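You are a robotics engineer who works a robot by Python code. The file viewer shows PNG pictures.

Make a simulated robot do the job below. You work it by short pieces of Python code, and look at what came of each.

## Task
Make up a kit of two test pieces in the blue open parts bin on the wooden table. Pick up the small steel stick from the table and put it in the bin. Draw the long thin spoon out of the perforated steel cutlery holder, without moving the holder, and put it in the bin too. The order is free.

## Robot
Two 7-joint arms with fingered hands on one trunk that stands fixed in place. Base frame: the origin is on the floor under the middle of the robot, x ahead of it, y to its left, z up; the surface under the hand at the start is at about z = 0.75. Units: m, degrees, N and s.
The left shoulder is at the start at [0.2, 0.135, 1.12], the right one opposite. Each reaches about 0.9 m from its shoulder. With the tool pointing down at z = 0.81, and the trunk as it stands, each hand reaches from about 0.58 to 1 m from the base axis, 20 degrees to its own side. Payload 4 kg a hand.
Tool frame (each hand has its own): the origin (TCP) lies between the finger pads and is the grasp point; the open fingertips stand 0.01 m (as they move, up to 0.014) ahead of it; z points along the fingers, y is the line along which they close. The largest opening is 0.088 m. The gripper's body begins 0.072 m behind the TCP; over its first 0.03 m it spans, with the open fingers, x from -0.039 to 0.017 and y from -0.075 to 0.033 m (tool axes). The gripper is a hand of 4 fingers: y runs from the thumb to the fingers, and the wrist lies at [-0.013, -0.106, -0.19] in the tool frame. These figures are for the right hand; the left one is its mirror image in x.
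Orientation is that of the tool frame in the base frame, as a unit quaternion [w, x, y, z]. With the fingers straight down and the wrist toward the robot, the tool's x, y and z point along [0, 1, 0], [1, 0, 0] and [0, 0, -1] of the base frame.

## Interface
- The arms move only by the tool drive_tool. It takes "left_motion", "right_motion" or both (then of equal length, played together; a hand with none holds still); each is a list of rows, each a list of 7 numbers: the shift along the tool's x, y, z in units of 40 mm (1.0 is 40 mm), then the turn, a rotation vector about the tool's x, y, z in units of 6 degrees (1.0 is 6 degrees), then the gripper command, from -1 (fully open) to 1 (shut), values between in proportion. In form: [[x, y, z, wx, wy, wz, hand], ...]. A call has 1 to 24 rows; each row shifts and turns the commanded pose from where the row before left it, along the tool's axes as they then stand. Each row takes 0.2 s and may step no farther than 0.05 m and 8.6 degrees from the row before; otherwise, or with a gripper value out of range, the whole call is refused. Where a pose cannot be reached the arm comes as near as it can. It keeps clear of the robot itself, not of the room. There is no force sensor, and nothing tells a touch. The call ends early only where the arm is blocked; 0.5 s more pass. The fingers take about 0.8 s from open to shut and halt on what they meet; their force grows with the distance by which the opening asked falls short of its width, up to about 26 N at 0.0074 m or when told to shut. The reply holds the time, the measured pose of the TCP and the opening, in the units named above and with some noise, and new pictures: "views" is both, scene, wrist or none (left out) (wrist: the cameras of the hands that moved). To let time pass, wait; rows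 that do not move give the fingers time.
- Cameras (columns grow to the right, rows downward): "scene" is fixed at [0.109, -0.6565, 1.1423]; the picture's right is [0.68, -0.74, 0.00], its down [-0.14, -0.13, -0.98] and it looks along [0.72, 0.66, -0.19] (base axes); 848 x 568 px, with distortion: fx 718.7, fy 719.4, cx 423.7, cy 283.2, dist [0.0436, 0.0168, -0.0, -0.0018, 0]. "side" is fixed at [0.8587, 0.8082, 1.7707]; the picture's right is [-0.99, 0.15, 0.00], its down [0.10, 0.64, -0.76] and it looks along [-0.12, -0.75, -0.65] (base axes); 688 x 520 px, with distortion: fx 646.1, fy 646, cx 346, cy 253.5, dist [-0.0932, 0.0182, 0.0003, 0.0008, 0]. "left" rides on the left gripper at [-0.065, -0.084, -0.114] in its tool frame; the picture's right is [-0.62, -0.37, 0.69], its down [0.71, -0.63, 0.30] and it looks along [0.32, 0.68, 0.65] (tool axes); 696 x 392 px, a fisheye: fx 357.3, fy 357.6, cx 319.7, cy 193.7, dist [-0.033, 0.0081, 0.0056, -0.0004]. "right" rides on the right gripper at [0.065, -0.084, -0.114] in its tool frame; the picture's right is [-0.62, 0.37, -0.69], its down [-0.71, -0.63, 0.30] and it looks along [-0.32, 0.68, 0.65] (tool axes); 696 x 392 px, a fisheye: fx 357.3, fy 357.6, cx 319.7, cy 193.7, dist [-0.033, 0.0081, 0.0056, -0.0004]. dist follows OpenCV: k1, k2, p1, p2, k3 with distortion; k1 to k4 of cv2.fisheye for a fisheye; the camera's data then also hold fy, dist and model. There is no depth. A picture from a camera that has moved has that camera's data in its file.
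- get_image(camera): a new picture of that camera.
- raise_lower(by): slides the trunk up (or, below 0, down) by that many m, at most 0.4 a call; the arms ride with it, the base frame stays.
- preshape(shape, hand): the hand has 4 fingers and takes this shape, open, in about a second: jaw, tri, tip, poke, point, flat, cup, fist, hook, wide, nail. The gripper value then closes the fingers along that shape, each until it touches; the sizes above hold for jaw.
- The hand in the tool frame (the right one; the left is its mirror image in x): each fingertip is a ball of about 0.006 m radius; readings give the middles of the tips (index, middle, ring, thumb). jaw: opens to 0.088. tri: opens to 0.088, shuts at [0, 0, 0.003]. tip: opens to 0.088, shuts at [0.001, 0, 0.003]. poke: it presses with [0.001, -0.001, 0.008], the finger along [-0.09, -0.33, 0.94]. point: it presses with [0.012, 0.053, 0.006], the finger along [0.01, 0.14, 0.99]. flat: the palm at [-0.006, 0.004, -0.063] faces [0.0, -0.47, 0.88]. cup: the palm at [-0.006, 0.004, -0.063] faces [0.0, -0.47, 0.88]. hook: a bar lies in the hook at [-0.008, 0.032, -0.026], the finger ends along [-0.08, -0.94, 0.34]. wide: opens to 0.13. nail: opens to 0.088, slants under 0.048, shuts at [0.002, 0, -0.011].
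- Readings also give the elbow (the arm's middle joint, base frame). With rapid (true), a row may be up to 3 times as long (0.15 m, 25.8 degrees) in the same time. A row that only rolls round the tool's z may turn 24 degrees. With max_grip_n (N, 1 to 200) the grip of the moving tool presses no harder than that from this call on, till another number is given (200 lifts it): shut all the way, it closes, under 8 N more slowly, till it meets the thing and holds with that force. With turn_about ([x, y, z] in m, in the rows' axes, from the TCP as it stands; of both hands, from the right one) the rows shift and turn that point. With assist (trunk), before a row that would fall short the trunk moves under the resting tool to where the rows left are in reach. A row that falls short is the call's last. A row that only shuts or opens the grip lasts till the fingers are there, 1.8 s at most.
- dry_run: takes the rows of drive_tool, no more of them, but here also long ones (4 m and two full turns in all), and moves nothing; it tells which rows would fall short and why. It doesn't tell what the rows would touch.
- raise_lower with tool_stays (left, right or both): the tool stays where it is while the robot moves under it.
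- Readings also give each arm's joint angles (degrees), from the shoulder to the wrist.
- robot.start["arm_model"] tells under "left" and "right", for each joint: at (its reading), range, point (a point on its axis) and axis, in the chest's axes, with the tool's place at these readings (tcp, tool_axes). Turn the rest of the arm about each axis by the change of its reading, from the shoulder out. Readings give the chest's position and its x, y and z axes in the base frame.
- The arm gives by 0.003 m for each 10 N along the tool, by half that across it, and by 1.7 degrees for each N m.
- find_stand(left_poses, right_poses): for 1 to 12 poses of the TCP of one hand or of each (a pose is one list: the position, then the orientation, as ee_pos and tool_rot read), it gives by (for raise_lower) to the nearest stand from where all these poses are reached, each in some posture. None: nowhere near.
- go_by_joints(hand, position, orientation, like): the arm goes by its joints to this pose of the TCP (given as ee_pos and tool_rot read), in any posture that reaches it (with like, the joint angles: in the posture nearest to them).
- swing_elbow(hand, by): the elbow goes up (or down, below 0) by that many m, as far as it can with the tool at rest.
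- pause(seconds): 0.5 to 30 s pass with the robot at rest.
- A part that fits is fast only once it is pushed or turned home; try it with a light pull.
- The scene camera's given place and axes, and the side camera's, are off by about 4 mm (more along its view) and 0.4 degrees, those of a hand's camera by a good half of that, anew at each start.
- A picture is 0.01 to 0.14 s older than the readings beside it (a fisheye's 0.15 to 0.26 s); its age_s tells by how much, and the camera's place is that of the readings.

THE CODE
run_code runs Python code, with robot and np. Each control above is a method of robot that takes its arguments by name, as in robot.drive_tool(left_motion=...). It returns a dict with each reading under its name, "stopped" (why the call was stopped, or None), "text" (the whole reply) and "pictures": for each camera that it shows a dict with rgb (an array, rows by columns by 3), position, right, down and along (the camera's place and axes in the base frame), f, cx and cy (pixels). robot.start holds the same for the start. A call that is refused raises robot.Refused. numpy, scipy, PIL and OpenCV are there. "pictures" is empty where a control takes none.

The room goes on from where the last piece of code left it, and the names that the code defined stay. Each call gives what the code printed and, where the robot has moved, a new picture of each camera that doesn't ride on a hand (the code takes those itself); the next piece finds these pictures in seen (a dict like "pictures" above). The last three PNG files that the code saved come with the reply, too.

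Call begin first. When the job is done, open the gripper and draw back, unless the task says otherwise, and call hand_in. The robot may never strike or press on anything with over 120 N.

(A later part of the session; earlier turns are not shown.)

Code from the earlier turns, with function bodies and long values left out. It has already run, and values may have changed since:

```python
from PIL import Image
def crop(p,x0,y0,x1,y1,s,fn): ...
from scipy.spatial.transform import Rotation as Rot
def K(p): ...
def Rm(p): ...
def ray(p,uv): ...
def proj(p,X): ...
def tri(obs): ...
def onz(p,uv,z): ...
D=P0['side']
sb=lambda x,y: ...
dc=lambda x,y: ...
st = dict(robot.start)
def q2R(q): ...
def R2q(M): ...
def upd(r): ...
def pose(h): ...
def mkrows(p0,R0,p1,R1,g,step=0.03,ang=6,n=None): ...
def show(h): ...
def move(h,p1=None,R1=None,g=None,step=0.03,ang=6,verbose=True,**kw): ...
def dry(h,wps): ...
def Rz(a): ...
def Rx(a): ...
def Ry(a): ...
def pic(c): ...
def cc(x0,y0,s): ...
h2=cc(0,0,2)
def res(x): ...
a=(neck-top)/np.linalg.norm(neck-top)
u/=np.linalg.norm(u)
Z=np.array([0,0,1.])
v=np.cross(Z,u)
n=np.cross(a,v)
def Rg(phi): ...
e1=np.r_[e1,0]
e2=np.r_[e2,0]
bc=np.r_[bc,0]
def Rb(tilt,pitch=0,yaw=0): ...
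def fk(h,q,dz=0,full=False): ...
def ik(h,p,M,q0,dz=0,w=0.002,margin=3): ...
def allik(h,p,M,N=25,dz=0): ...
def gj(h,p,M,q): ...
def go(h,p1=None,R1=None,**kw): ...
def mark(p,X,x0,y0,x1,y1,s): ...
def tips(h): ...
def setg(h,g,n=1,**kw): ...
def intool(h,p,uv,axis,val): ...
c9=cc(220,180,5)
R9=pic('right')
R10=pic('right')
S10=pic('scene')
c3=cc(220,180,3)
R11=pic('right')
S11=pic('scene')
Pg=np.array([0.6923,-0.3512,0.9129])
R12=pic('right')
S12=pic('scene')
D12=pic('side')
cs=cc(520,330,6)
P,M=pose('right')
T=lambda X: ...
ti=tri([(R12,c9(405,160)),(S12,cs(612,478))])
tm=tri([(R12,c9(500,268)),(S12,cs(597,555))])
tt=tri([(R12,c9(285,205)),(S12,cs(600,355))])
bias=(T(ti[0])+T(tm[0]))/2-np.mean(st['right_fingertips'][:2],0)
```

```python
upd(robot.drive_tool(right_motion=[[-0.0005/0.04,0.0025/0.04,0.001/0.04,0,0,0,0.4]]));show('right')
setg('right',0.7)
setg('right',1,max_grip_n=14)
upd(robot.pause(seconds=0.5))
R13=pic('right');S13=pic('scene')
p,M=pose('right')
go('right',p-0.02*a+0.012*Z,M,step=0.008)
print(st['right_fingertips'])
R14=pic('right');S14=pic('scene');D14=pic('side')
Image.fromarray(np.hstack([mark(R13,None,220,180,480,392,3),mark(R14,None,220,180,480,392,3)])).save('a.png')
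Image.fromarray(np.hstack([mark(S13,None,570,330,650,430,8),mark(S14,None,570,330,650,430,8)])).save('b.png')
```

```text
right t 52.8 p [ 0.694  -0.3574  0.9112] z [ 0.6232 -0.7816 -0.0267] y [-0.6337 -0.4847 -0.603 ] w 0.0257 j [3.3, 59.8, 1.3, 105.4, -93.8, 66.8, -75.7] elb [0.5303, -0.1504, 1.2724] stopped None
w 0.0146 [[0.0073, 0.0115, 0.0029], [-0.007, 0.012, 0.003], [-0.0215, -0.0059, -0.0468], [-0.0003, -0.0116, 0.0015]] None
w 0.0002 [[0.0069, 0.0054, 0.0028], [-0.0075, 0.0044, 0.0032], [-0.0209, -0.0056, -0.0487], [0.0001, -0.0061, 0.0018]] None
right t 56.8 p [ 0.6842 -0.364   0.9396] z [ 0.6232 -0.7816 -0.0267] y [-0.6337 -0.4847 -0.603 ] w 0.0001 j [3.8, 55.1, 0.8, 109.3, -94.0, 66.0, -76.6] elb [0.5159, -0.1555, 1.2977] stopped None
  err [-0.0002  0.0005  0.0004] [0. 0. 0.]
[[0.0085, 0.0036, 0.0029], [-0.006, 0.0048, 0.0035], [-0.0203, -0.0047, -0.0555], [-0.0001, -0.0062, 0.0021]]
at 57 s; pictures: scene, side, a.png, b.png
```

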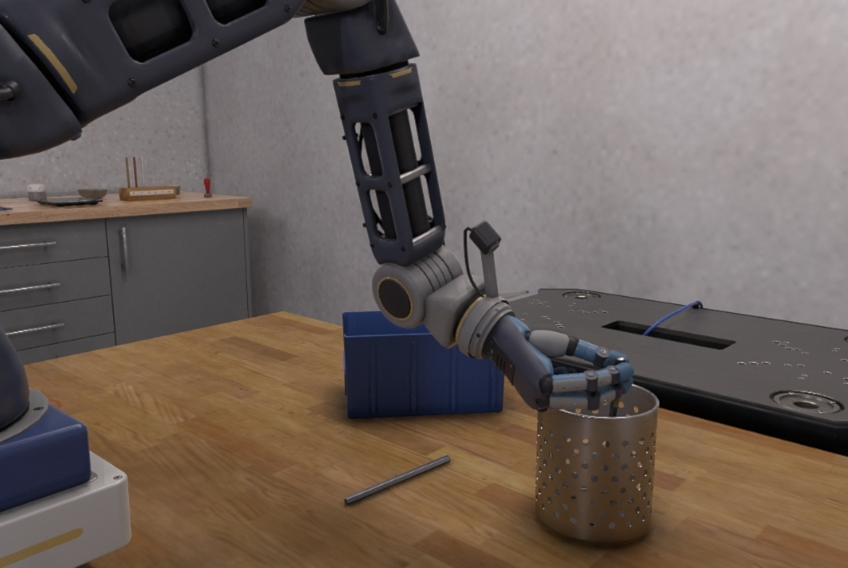

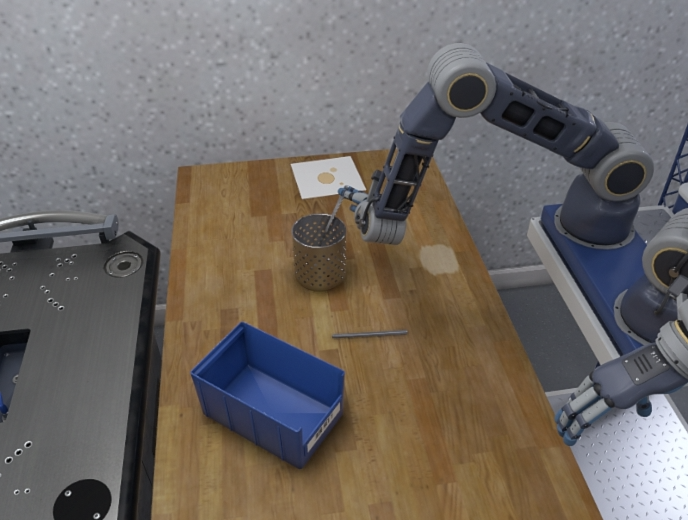

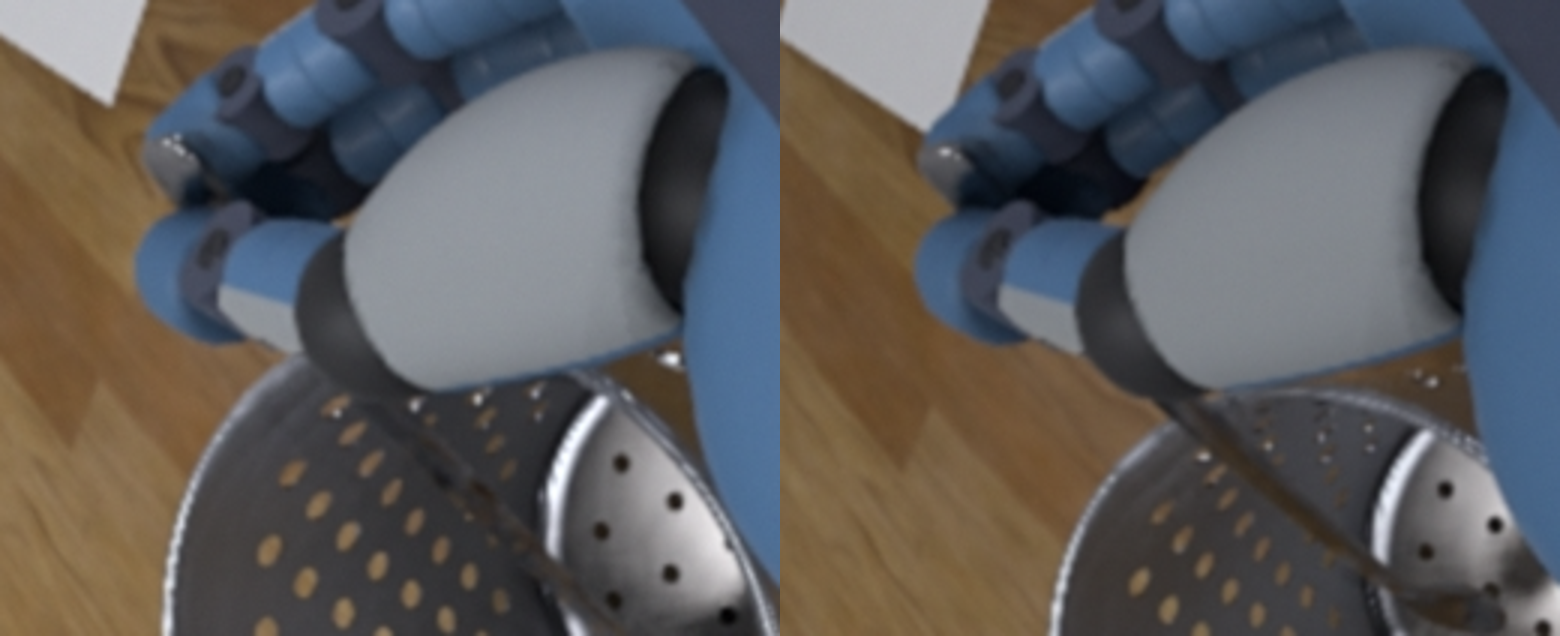

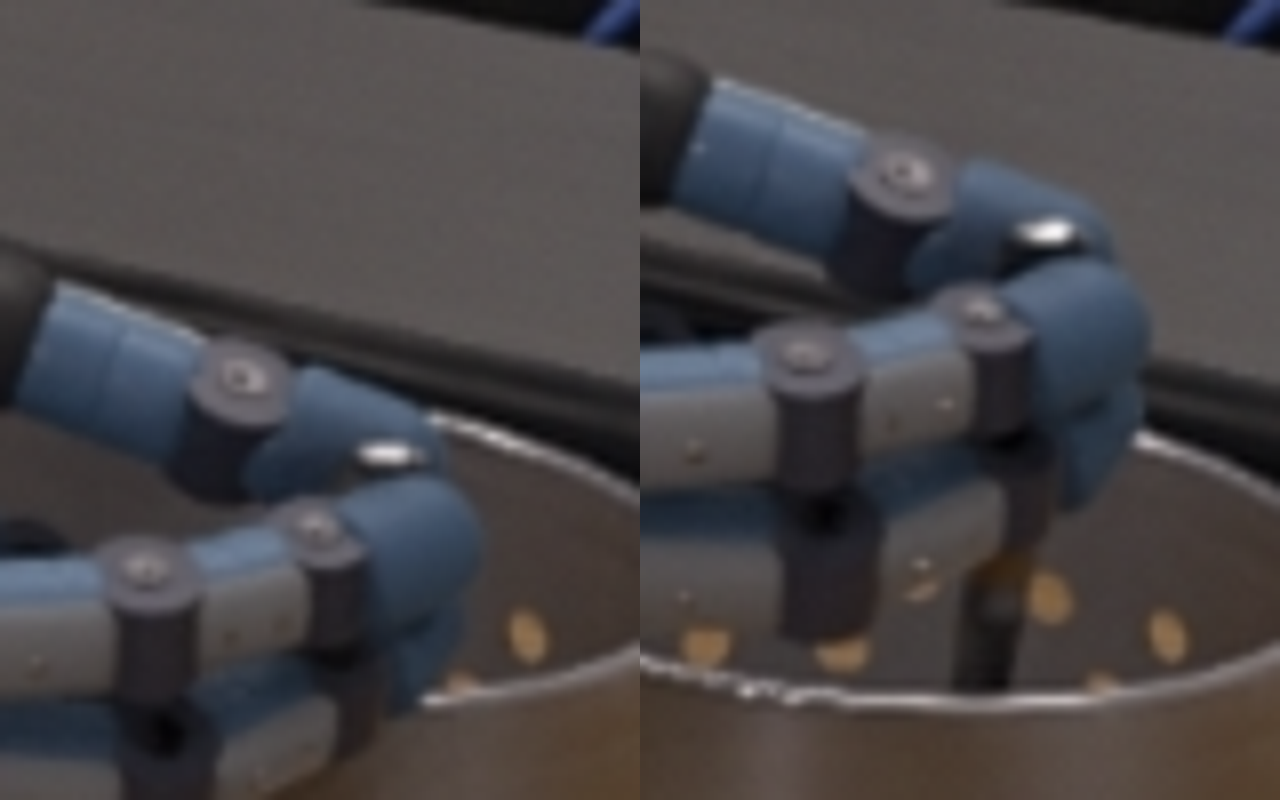

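```python
p,M=pose('right')
go('right',p-0.015*u+0.16*Z,M,step=0.012)
print(st['right_fingertips'])
R15=pic('right');S15=pic('scene');D15=pic('side')
Image.fromarray(mark(R15,None,220,180,480,392,4)).save('a.png')
Image.fromarray(mark(S15,None,520,170,700,430,4)).save('b.png')
Image.fromarray(mark(D15,None,280,100,420,260,6)).save('c.png')
```

```text
right t 60.0 p [ 0.6716 -0.3746  1.099 ] z [ 0.6221 -0.7825 -0.0266] y [-0.6349 -0.4844 -0.6018] w 0.0001 j [5.8, 31.9, 1.5, 115.2, -87.2, 65.5, -95.6] elb [0.4212, -0.1556, 1.406] stopped None
  err [-0.0007 -0.0015 -0.0006] [-0.0588  0.0573 -0.0793]
[[0.0079, 0.0049, 0.0041], [-0.0067, 0.0023, 0.0025], [-0.0203, -0.0047, -0.0555], [0.0033, -0.0064, 0.0022]]
at 60 s; pictures: scene, side, a.png, b.png, c.png
```

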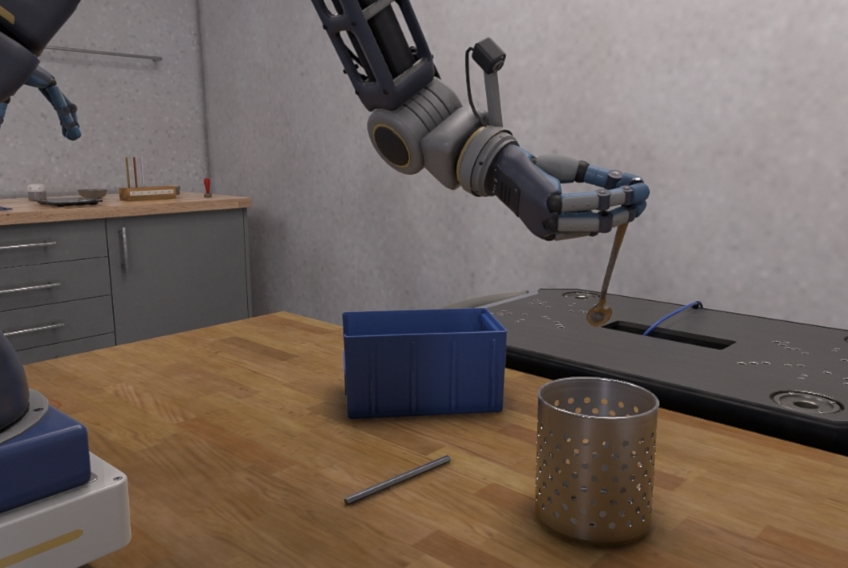

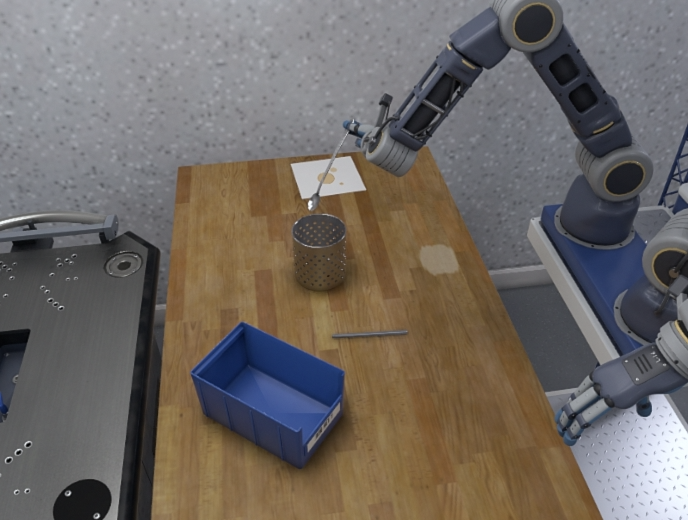

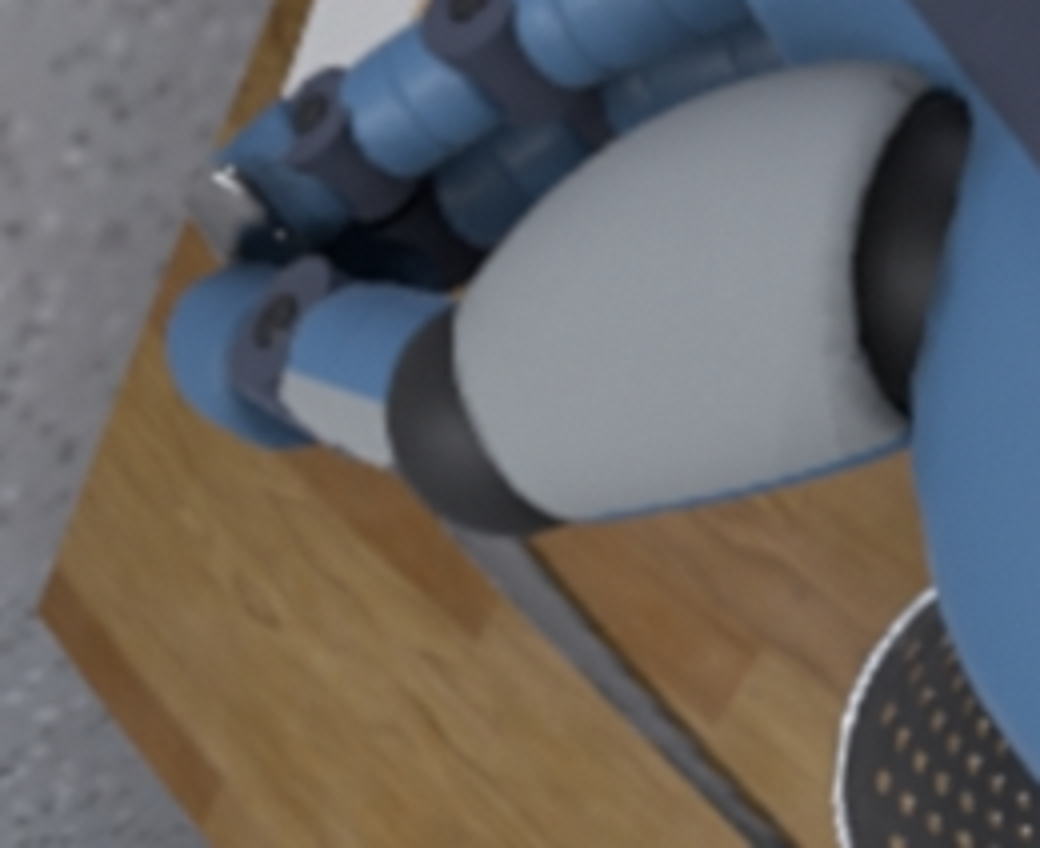

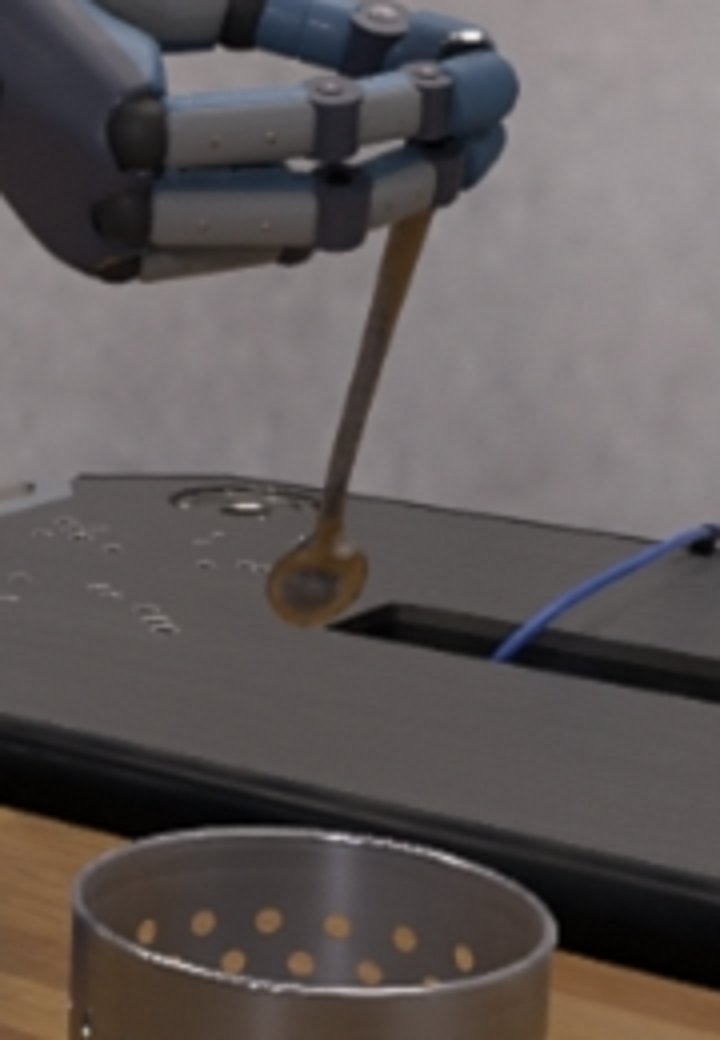

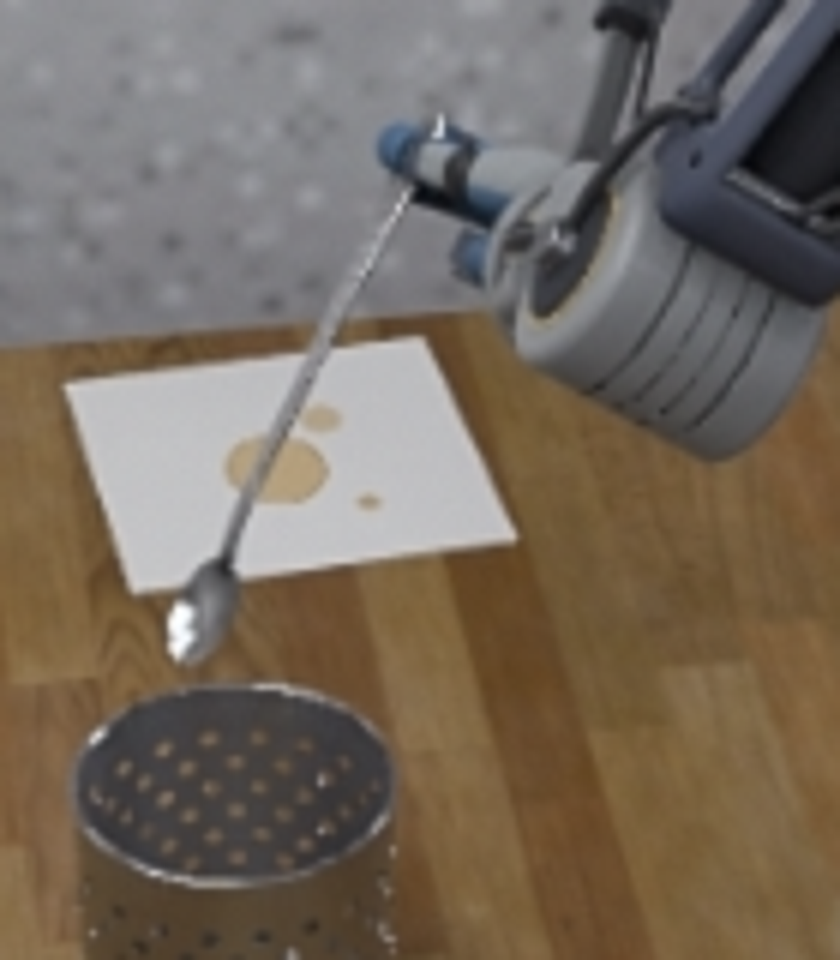

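```python
cs=cc(520,170,4);cd=cc(280,100,6)
P,M=pose('right')
tb=tri([(S15,cs(308,627)),(D15,cd(186,664))]);tt=tri([(S15,cs(466,38)),(D15,cd(440,120))])
print(tb,tt,np.linalg.norm(tb[0]-tt[0]))
print('bowl',T(tb[0]),'top',T(tt[0]), 'diff',M.T@(tb[0]-tt[0]))
def Rb(tilt,pitch=0,yaw=0):
    M=np.stack([-e1,e2,-Z],1)
    return Rz(yaw)@M@Ry(pitch)@Rx(tilt)
B=np.stack([e1,e2,Z],1)
sp=T(tb[0])
for pit in (0,10,20,40):
    Mb=Rb(20,pit);print(pit,'bowl',B.T@Mb@sp,'wrist',B.T@Mb@[-.013,-.106,-.19])
```

```text
(array([ 0.7632, -0.296 ,  0.9544]), array([0.0024, 0.0024])) (array([ 0.6576, -0.384 ,  1.1129]), array([0.0011, 0.0011])) 0.20976681031270353
bowl [-0.1881 -0.0091 -0.0007] top [ 0.0212  0.005  -0.0017] diff [-0.2093 -0.0142  0.0011]
0 bowl [ 0.1881 -0.0084  0.0038] wrist [ 0.013  -0.0346  0.2148]
10 bowl [ 0.1859 -0.0084 -0.029 ] wrist [ 0.0501 -0.0346  0.2093]
20 bowl [ 0.1781 -0.0084 -0.0608] wrist [ 0.0857 -0.0346  0.1974]
40 bowl [ 0.1465 -0.0084 -0.118 ] wrist [ 0.148  -0.0346  0.1562]
at 60 s; pictures: none, as the robot has not moved
```

```python
from scipy.spatial.transform import Slerp
def binp(s,t,z): return bc+s*e1+t*e2+z*Z
def tobin(X): return B.T@(np.array(X)-bc)
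P1=binp(-0.075,-0.005,1.02);M1=Rb(15,30,-8)
P,M=pose('right')
sl=Slerp([0,1],Rot.from_matrix([M,M1]))
qq=np.array(st['right_joint angles'])
for t in np.linspace(0,1,7):
    Mi=sl(t).as_matrix();Pi=P+(P1-P)*t
    qq,e=ik('right',Pi,Mi,qq);print(Pi,Pi+Mi@sp,qq.round(0),round(e,3))
print(dry('right',[(P1,M1),(binp(-0.08,-0.005,0.86),Rb(15,22,-12)),(binp(-0.08,-0.005,0.772),Rb(15,2,-12))])['text'])
print('floor corner',tobin(onz(D,dc(275,742),0.757)),'lip',tobin(onz(D,dc(250,600),0.87)),tobin(onz(D,dc(75,780),0.87)))
```

```text
[ 0.6716 -0.3746  1.099 ] [ 0.7632 -0.296   0.9544] [  6.  32.   1. 115. -87.  66. -96.] 0.0
[ 0.6968 -0.2939  1.0858] [ 0.8263 -0.231   0.9645] [  3.  41.  10.  92. -60.  82. -99.] 0.001
[ 0.722  -0.2132  1.0727] [ 0.8786 -0.1826  0.9727] [  0.  52.  14.  66. -41.  98. -93.] 0.001
[ 0.7472 -0.1325  1.0595] [ 0.9152 -0.1449  0.9752] [ -7.  65.   2.  34. -15. 112. -85.] 0.015
[ 0.7724 -0.0518  1.0463] [ 0.9339 -0.1104  0.9692] [ -6.  72.   9.  19.   0. 112. -62.] 1.471
[0.7976 0.0289 1.0332] [ 0.9361 -0.0709  0.9536] [ -7.  76.  15.  12.  11. 102. -41.] 1.22
[0.8228 0.1096 1.02  ] [ 0.9257 -0.0189  0.9286] [-10.  81.  20.   5.  17.  89. -24.] 0.419
right hand would fall short: row 1, 2 (row 1: joint 6 at its end (1 is at the shoulder); short by 0.238 m and 67.0 degrees; another posture of the arm reaches the last pose; with assist the robot looks for a place from which the rows are in reach)
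right fingertips at the last pose, as now bent (base frame): [[0.818, 0.123, 0.769], [0.826, 0.11, 0.77], [0.842, 0.102, 0.827], [0.813, 0.113, 0.774]]
floor corner [ 0.109 -0.067  0.757] lip [ 0.1048 -0.0609  0.87  ] [0.1036 0.0663 0.87  ]
at 60 s; pictures: scene, side
```

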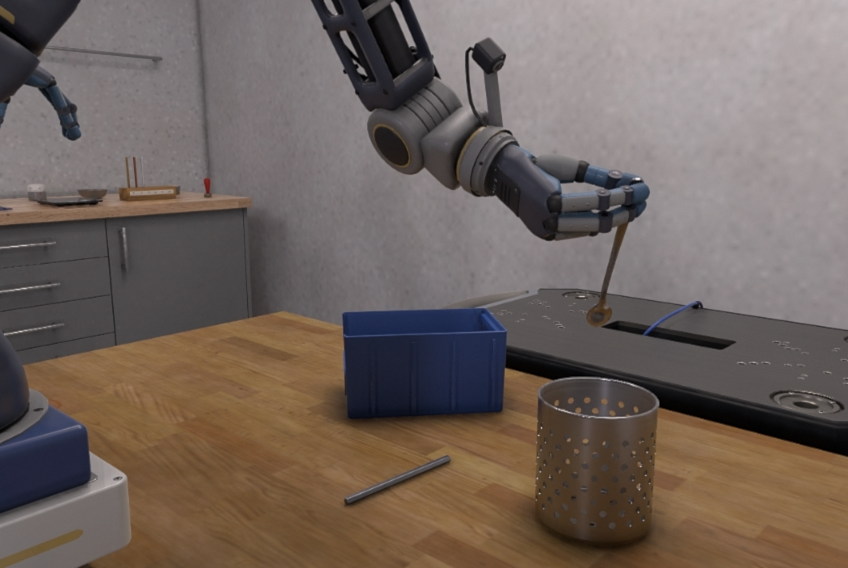

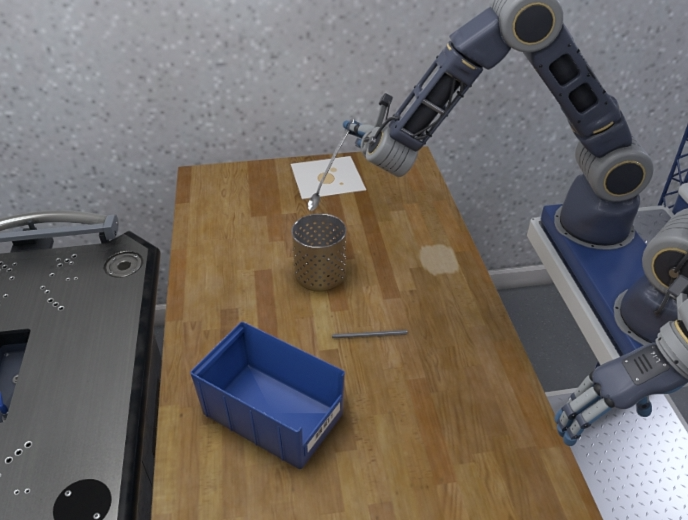

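```python
def chk(h,wps,N=5,pt=None):
    P,M=pose(h);qq=np.array(st[h+'_joint angles'])
    for P1,M1 in wps:
        sl=Slerp([0,1],Rot.from_matrix([M,M1]));P1=np.array(P1)
        for t in np.linspace(0,1,N+1)[1:]:
            Mi=sl(t).as_matrix();Pi=P+(P1-P)*t
            qq,e=ik(h,Pi,Mi,qq);print(Pi.round(3),(Pi+Mi@pt).round(3) if pt is not None else '',qq.round(0),round(e,3))
        P,M=P1,M1
    print(dry(h,wps)['text'])
Mb=Rb(12,5,-12)
wps=[(np.array([0.68,-0.12,1.03]),Mb),(binp(-0.10,-0.005,0.95),Mb),(binp(-0.10,-0.005,0.85),Mb),(binp(-0.08,-0.005,0.84),Mb),(binp(-0.08,-0.005,0.772),Rb(12,2,-12))]
chk('right',wps,4,sp)
```

```text
[ 0.674 -0.311  1.082] [ 0.83  -0.254  0.993] [  7.  36.  10.  96. -55.  74. -91.] 0.001
[ 0.676 -0.247  1.064] [ 0.86  -0.255  1.028] [ 11.  38.  15.  86. -30.  75. -77.] 0.0
[ 0.678 -0.184  1.047] [ 0.844 -0.272  1.04 ] [ 17.  34.  18.  90.  -8.  61. -61.] 0.0
[ 0.68 -0.12  1.03] [ 0.788 -0.274  1.016] [ 26.  28.  26. 107.  16.  32. -53.] 0.001
[ 0.711 -0.059  1.01 ] [ 0.819 -0.212  0.996] [ 15.  33.  22. 101.  13.  30. -45.] 0.0
[0.742 0.003 0.99 ] [ 0.85  -0.151  0.976] [  4.  39.  17.  93.  11.  29. -37.] 0.0
[0.773 0.064 0.97 ] [ 0.881 -0.089  0.956] [ -6.  47.  14.  82.   9.  31. -30.] 0.0
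[0.804 0.126 0.95 ] [ 0.912 -0.028  0.936] [-14.  55.  10.  68.   7.  35. -24.] 0.001
[0.804 0.126 0.925] [ 0.912 -0.028  0.911] [-14.  58.  10.  68.   7.  33. -25.] 0.0
[0.804 0.126 0.9  ] [ 0.912 -0.028  0.886] [-13.  60.  11.  68.   7.  31. -25.] 0.0
[0.804 0.126 0.875] [ 0.912 -0.028  0.861] [-13.  63.  11.  68.   7.  28. -26.] 0.0
[0.804 0.126 0.85 ] [ 0.912 -0.028  0.836] [-13.  65.  11.  67.   7.  27. -27.] 0.0
[0.808 0.123 0.847] [ 0.915 -0.031  0.834] [-13.  66.  11.  66.   7.  27. -27.] 0.0
[0.811 0.119 0.845] [ 0.919 -0.035  0.831] [-12.  67.  11.  65.   7.  28. -27.] 0.0
[0.815 0.116 0.842] [ 0.923 -0.038  0.829] [-12.  67.  11.  64.   7.  28. -28.] 0.0
[0.819 0.113 0.84 ] [ 0.927 -0.041  0.826] [-12.  68.  11.  62.   7.  29. -28.] 0.0
[0.819 0.113 0.823] [ 0.927 -0.041  0.812] [-12.  70.  11.  62.   7.  27. -28.] 0.0
[0.819 0.113 0.806] [ 0.927 -0.041  0.797] [-13.  72.  10.  61.   7.  26. -28.] 0.0
[0.819 0.113 0.789] [ 0.927 -0.041  0.783] [-13.  74.  10.  60.   6.  24. -28.] 0.0
[0.819 0.113 0.772] [ 0.927 -0.041  0.768] [-14.  76.   9.  59.   6.  23. -28.] 0.0
every row is in reach
right fingertips at the last pose, as now bent (base frame): [[0.818, 0.123, 0.769], [0.826, 0.11, 0.77], [0.84, 0.101, 0.828], [0.813, 0.113, 0.773]]
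at 60 s; pictures: scene, side
```

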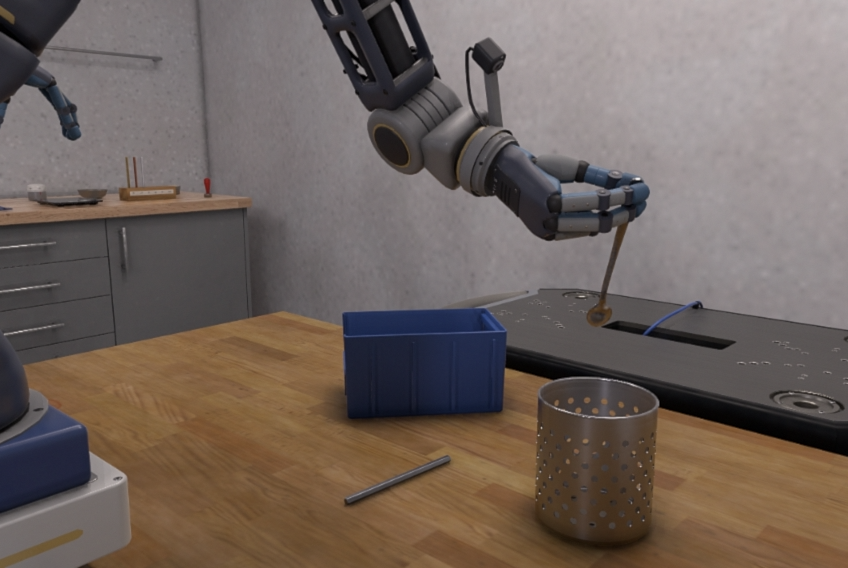

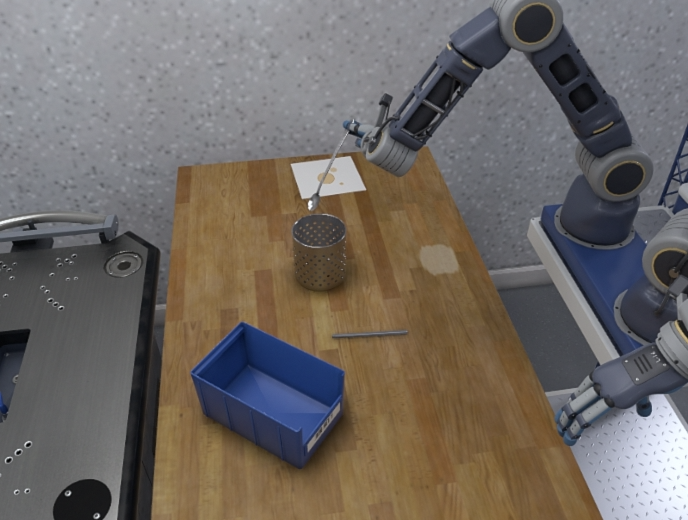

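```python
go('right',[0.68,-0.12,1.04],Mb,step=0.025,ang=5)
print(st['right_fingertips'])
R16=pic('right');S16=pic('scene');D16=pic('side')
Image.fromarray(mark(R16,None,220,180,480,392,4)).save('a.png')
```

```text
right t 66.9 p [ 0.6808 -0.1192  1.0398] z [-0.2153 -0.0567 -0.9749] y [ 0.7635  0.6127 -0.2043] w 0.0001 j [23.9, 26.5, 22.6, 106.7, 18.6, 34.2, -55.4] elb [0.3807, -0.1982, 1.4274] stopped None
  err [ 0.0008  0.0008 -0.0002] [ 0.1669 -0.0797 -0.0497]
[[0.0068, 0.0029, 0.003], [-0.0045, 0.0043, 0.0039], [-0.0203, -0.0047, -0.0555], [-0.0021, -0.006, 0.0023]]
at 67 s; pictures: scene, side, a.png
```

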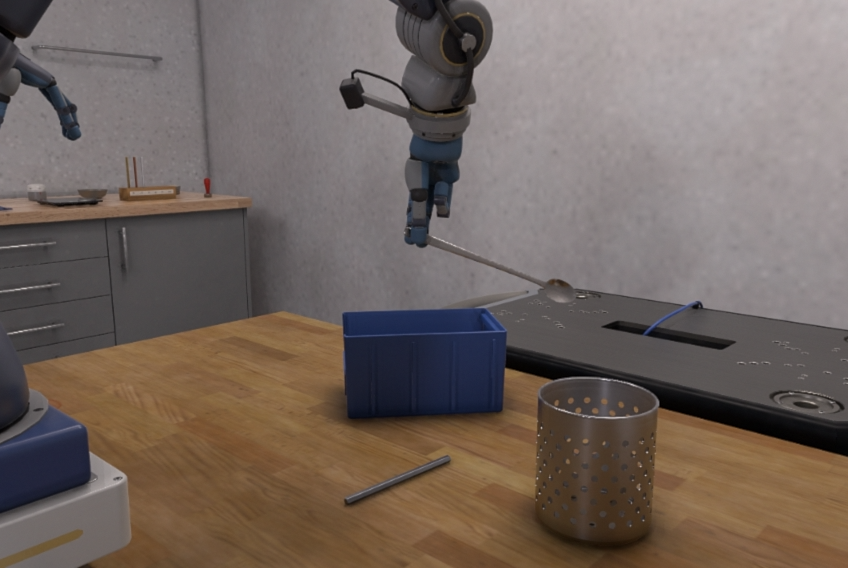

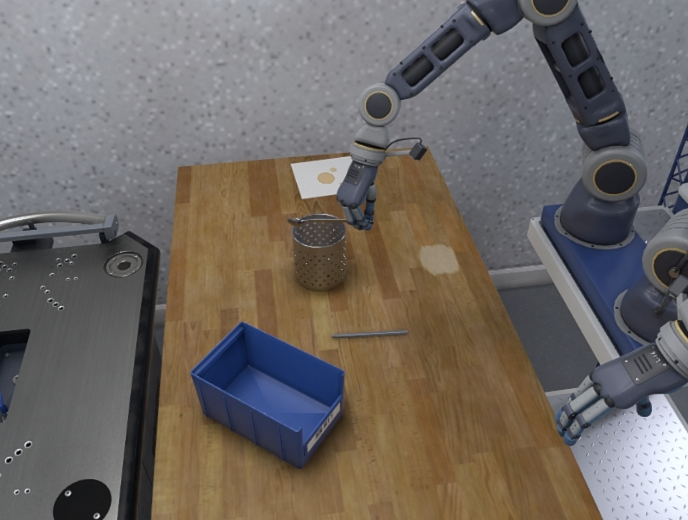

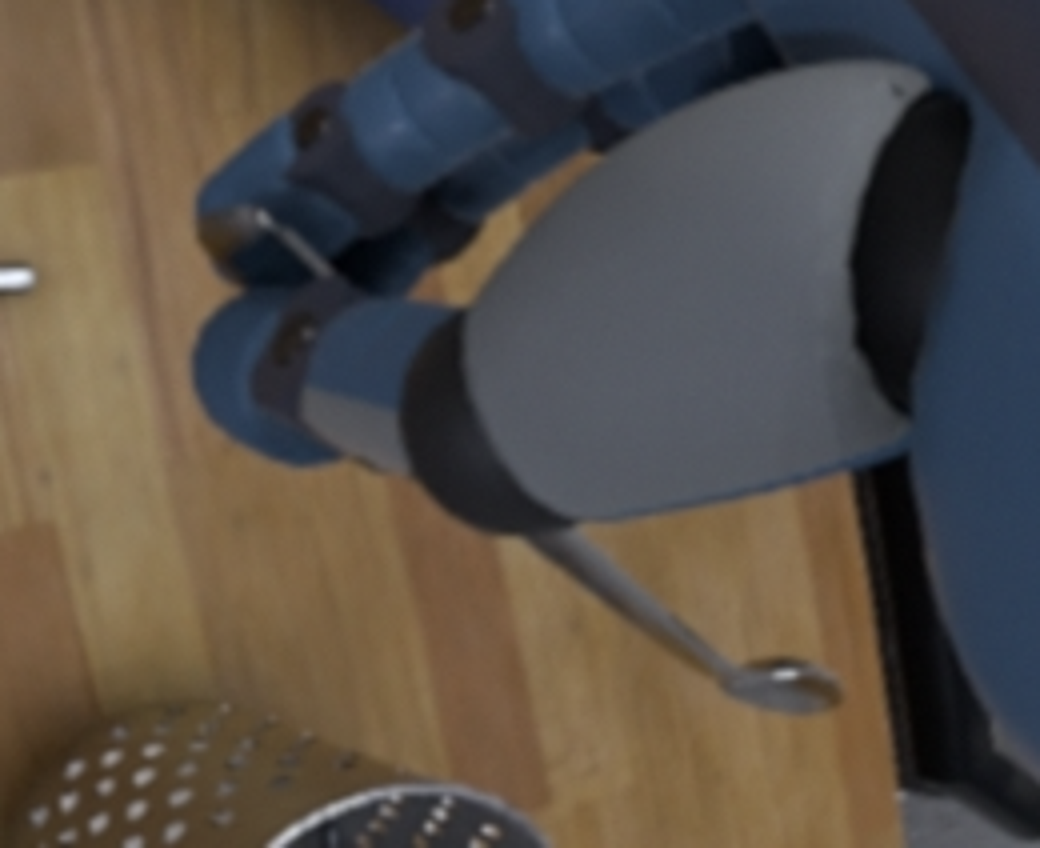

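```python
c4=cc(220,180,4)
P,M=pose('right')
tb=tri([(S16,(575,297)),(D16,(287,220)),(R16,c4(843,697))]);print(tb,T(tb[0]),tobin(tb[0])-tobin(P))
Mb=Rb(12,3,-18)
print(B.T@Mb@T(tb[0]))
go('right',binp(-0.095,-0.005,0.985),Mb,step=0.02,ang=5)
print(st['right_fingertips'])
R17=pic('right');S17=pic('scene');D17=pic('side')
Image.fromarray(R17['rgb']).resize((1392,784),Image.BICUBIC).save('a.png')
Image.fromarray(mark(S17,None,320,180,540,350,5)).save('b.png')
Image.fromarray(mark(D17,None,180,280,380,480,5)).save('c.png')
```

```text
(array([ 0.8185, -0.2374,  0.9735]), array([0.0037, 0.0036, 0.0042])) [-0.1828  0.0463  0.0417] [ 0.1814 -0.0011 -0.0663]
[ 0.1824 -0.0208 -0.0599]
right t 70.1 p [0.8059 0.1243 0.987 ] z [-0.2022 -0.0657 -0.9771] y [ 0.8249  0.5264 -0.2061] w 0.0001 j [-17.5, 50.9, 4.7, 68.6, 6.8, 36.8, -16.2] elb [0.4866, -0.0409, 1.3204] stopped None
  err [-0.0016  0.0018  0.002 ] [ 0.042  -0.0817  0.1912]
[[0.0074, 0.0043, 0.0029], [-0.008, 0.0048, 0.0029], [-0.0203, -0.0047, -0.0555], [0.0004, -0.0067, 0.0022]]
at 70 s; pictures: scene, side, a.png, b.png, c.png
```

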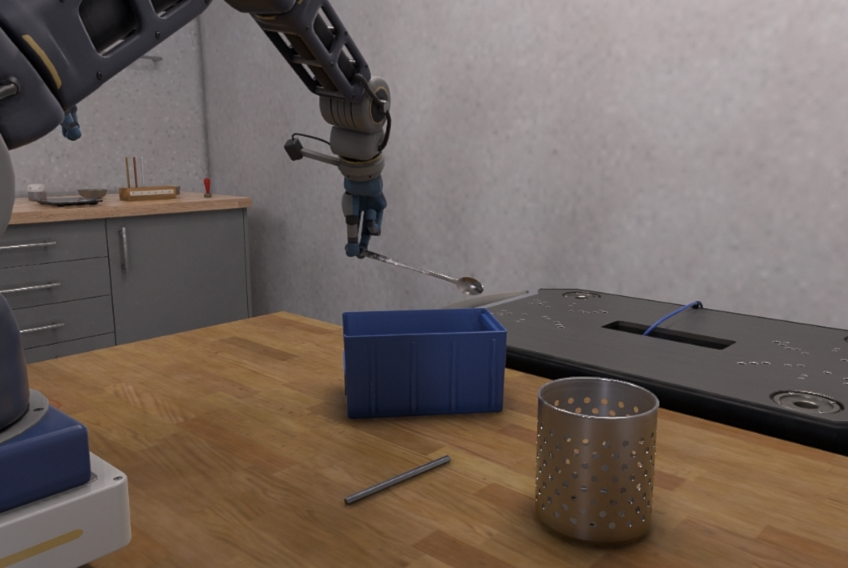

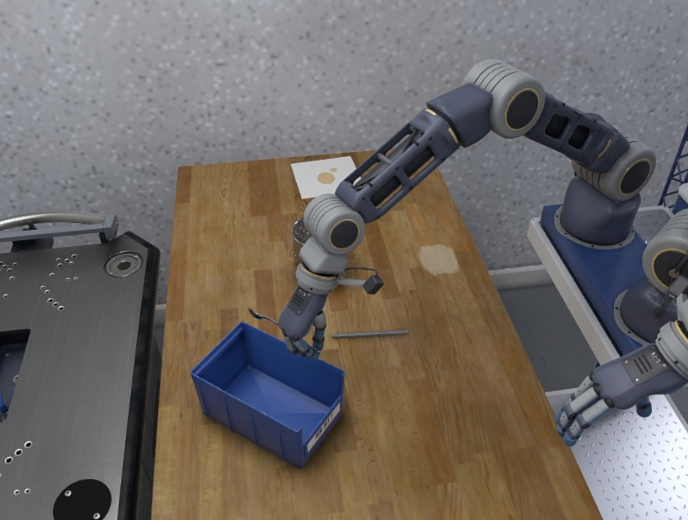

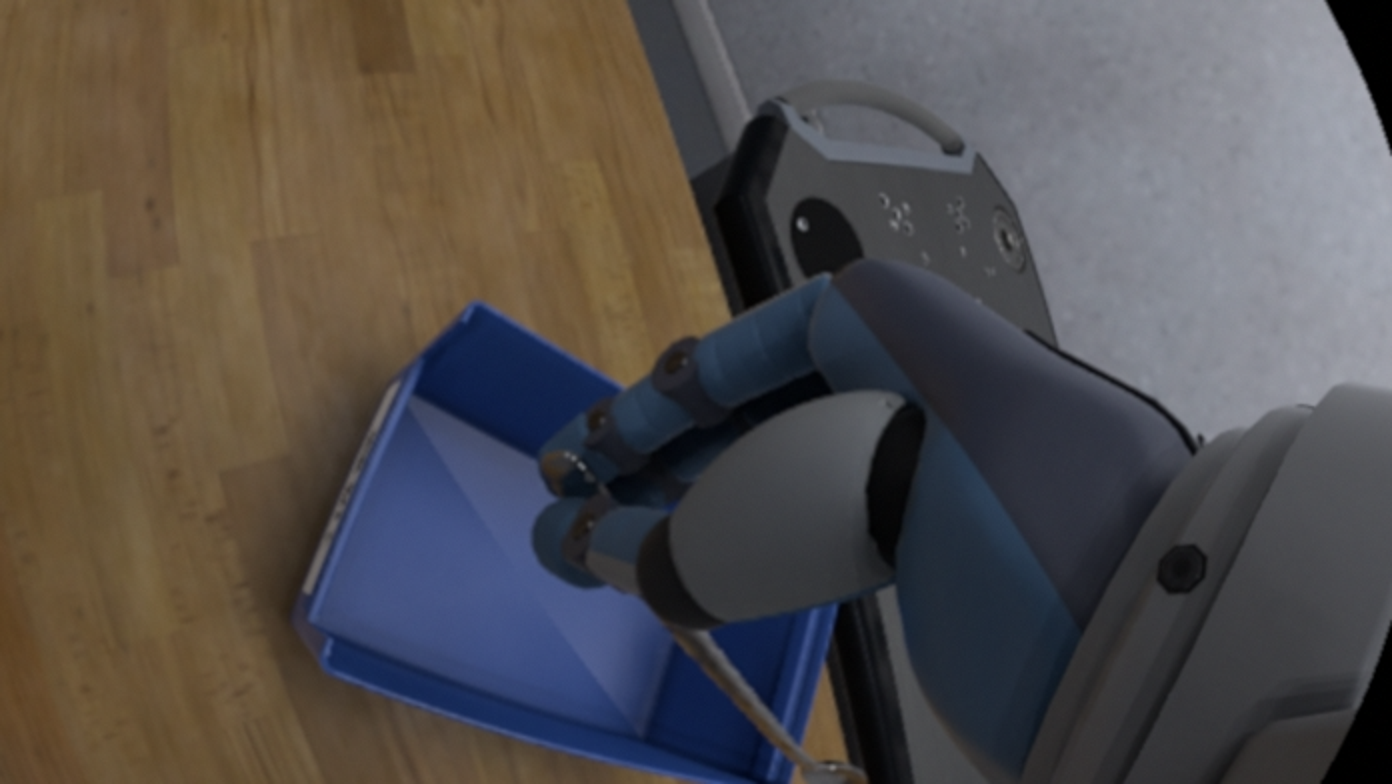

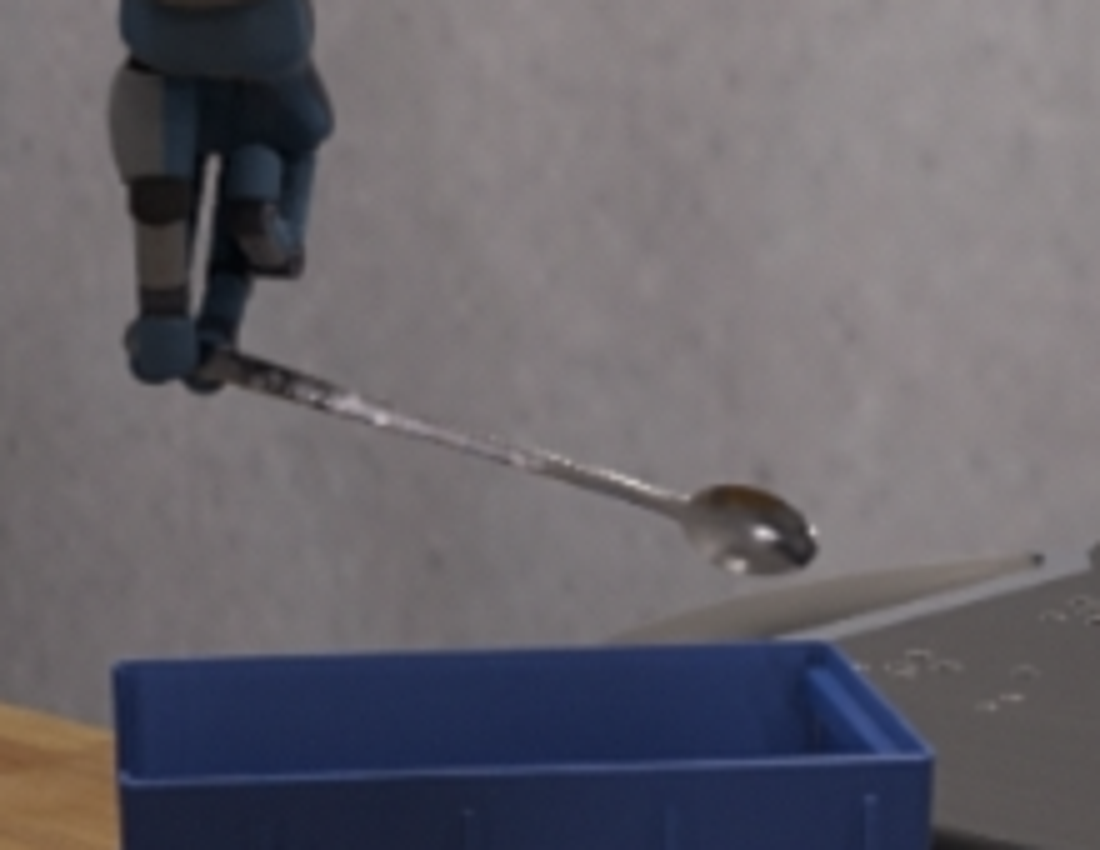

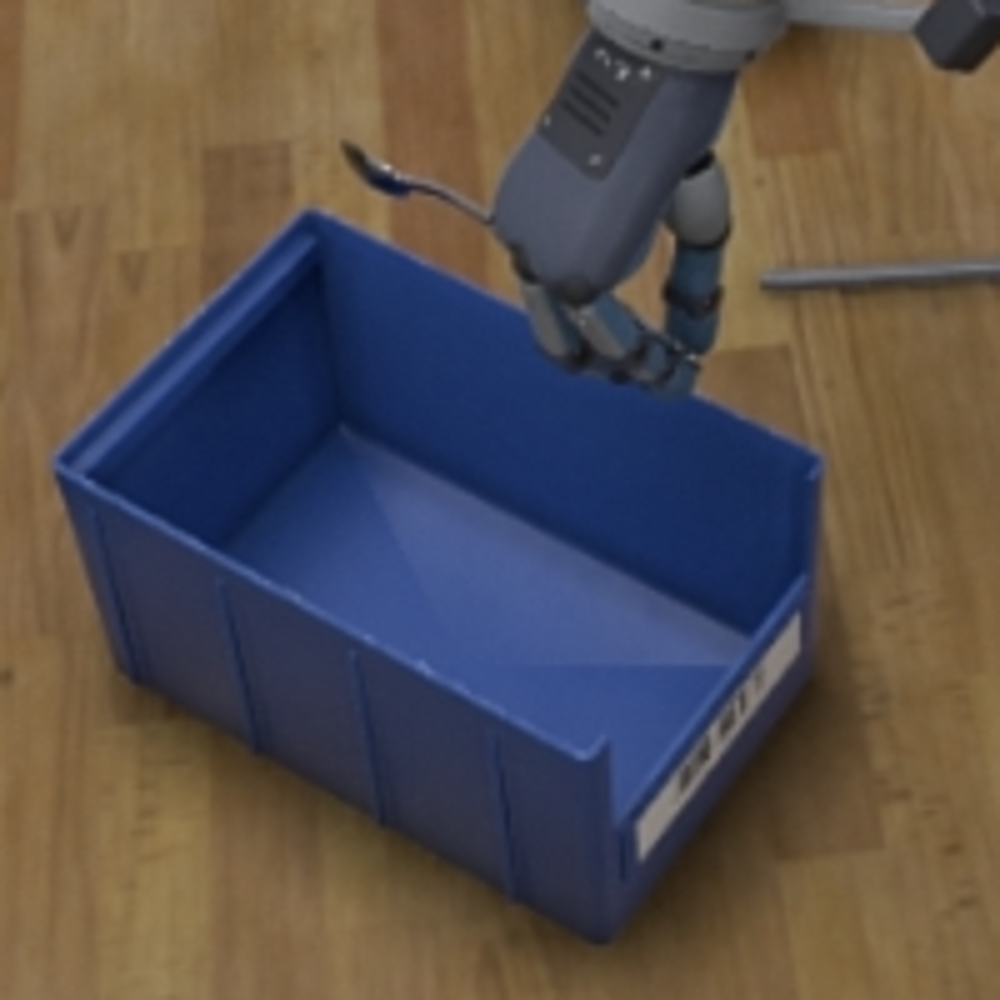

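```python
cs=cc(320,180,5);cd=cc(180,280,5)
P,M=pose('right')
tb=tri([(S17,cs(817,548)),(D17,cd(345,145)),(R17,h2(866,778))]);print('bowl',tobin(tb[0]),tb[1],T(tb[0]),'tcp',tobin(P))
tt=tri([(S17,cs(126,340)),(D17,cd(697,358)),(R17,h2(555,460))]);print('top',tobin(tt[0]),tt[1],T(tt[0]))
for nm,obs in [('b3',[(R17,h2(476,303)),(S17,cs(118,665)),(D17,cd(590,755))]),('b4',[(R17,h2(328,670)),(S17,cs(124,780)),(D17,cd(818,462))]),('floor far right',[(R17,h2(641,738)),(D17,cd(343,427))])]:
    X=tri(obs);print(nm,tobin(X[0]),X[1])
print('R only', tobin(onz(R17,h2(476,303),.877)),tobin(onz(R17,h2(328,670),.877)),tobin(onz(R17,h2(641,738),.757)),tobin(onz(R17,h2(412,394),.757)), 'front wall',tobin(onz(R17,h2(415,375),.82)),tobin(onz(R17,h2(315,620),.82)))
```

```text
bowl [ 0.083  -0.0543  0.9397] [0.0039 0.0066 0.0067] [-0.1892  0.0155  0.0351] tcp [-0.0974 -0.0047  0.987 ]
top [-0.1121 -0.0007  0.9941] [0.0023 0.0024 0.0032] [ 0.0156 -0.0019 -0.006 ]
b3 [-0.1162  0.0773  0.8791] [0.0034 0.0032 0.0026]
b4 [-0.1156 -0.0659  0.8781] [0.0022 0.0017 0.0021]
floor far right [ 0.0991 -0.0582  0.7689] [0.0029 0.0029]
R only [-0.1172  0.0817  0.877 ] [-0.1165 -0.064   0.877 ] [ 0.1046 -0.058   0.757 ] [-0.1027  0.0762  0.757 ] front wall [-0.1167  0.0643  0.82  ] [-0.1163 -0.0516  0.82  ]
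at 70 s; pictures: none, as the robot has not moved
```

```python
Mb=Rb(12,2,-12)
go('right',binp(-0.097,0.010,0.97),Mb,step=0.015,ang=3)
go('right',binp(-0.097,0.010,0.865),Mb,step=0.015,ang=3)
print(st['right_fingertips'],tobin(pose('right')[0]))
R18=pic('right');S18=pic('scene');D18=pic('side')
Image.fromarray(R18['rgb']).resize((1392,784),Image.BICUBIC).save('a.png')
Image.fromarray(mark(D18,None,180,280,380,480,5)).save('c.png')
```

```text
right t 71.0 p [0.8173 0.1348 0.9706] z [-0.1827 -0.1008 -0.978 ] y [ 0.7733  0.5995 -0.2062] w 0.0001 j [-17.1, 55.1, 6.6, 63.4, 5.7, 38.2, -20.9] elb [0.5011, -0.039, 1.2978] stopped None
  err [ 0.0016 -0.0005  0.0006] [-0.0959 -0.1902 -0.3188]
right t 73.2 p [0.8156 0.1354 0.8643] z [-0.1848 -0.1023 -0.9774] y [ 0.7685  0.6049 -0.2086] w 0.0001 j [-16.6, 64.6, 7.8, 64.3, 5.5, 28.2, -23.2] elb [0.5245, -0.0339, 1.2429] stopped None
  err [-0.0001  0.0001 -0.0007] [-0.1072 -0.0222  0.0857]
[[0.0061, 0.0024, 0.0028], [-0.0057, 0.0033, 0.003], [-0.0203, -0.0047, -0.0555], [0.0005, -0.0057, 0.0027]] [-0.0972  0.01    0.8643]
at 73 s; pictures: scene, side, a.png, c.png
```

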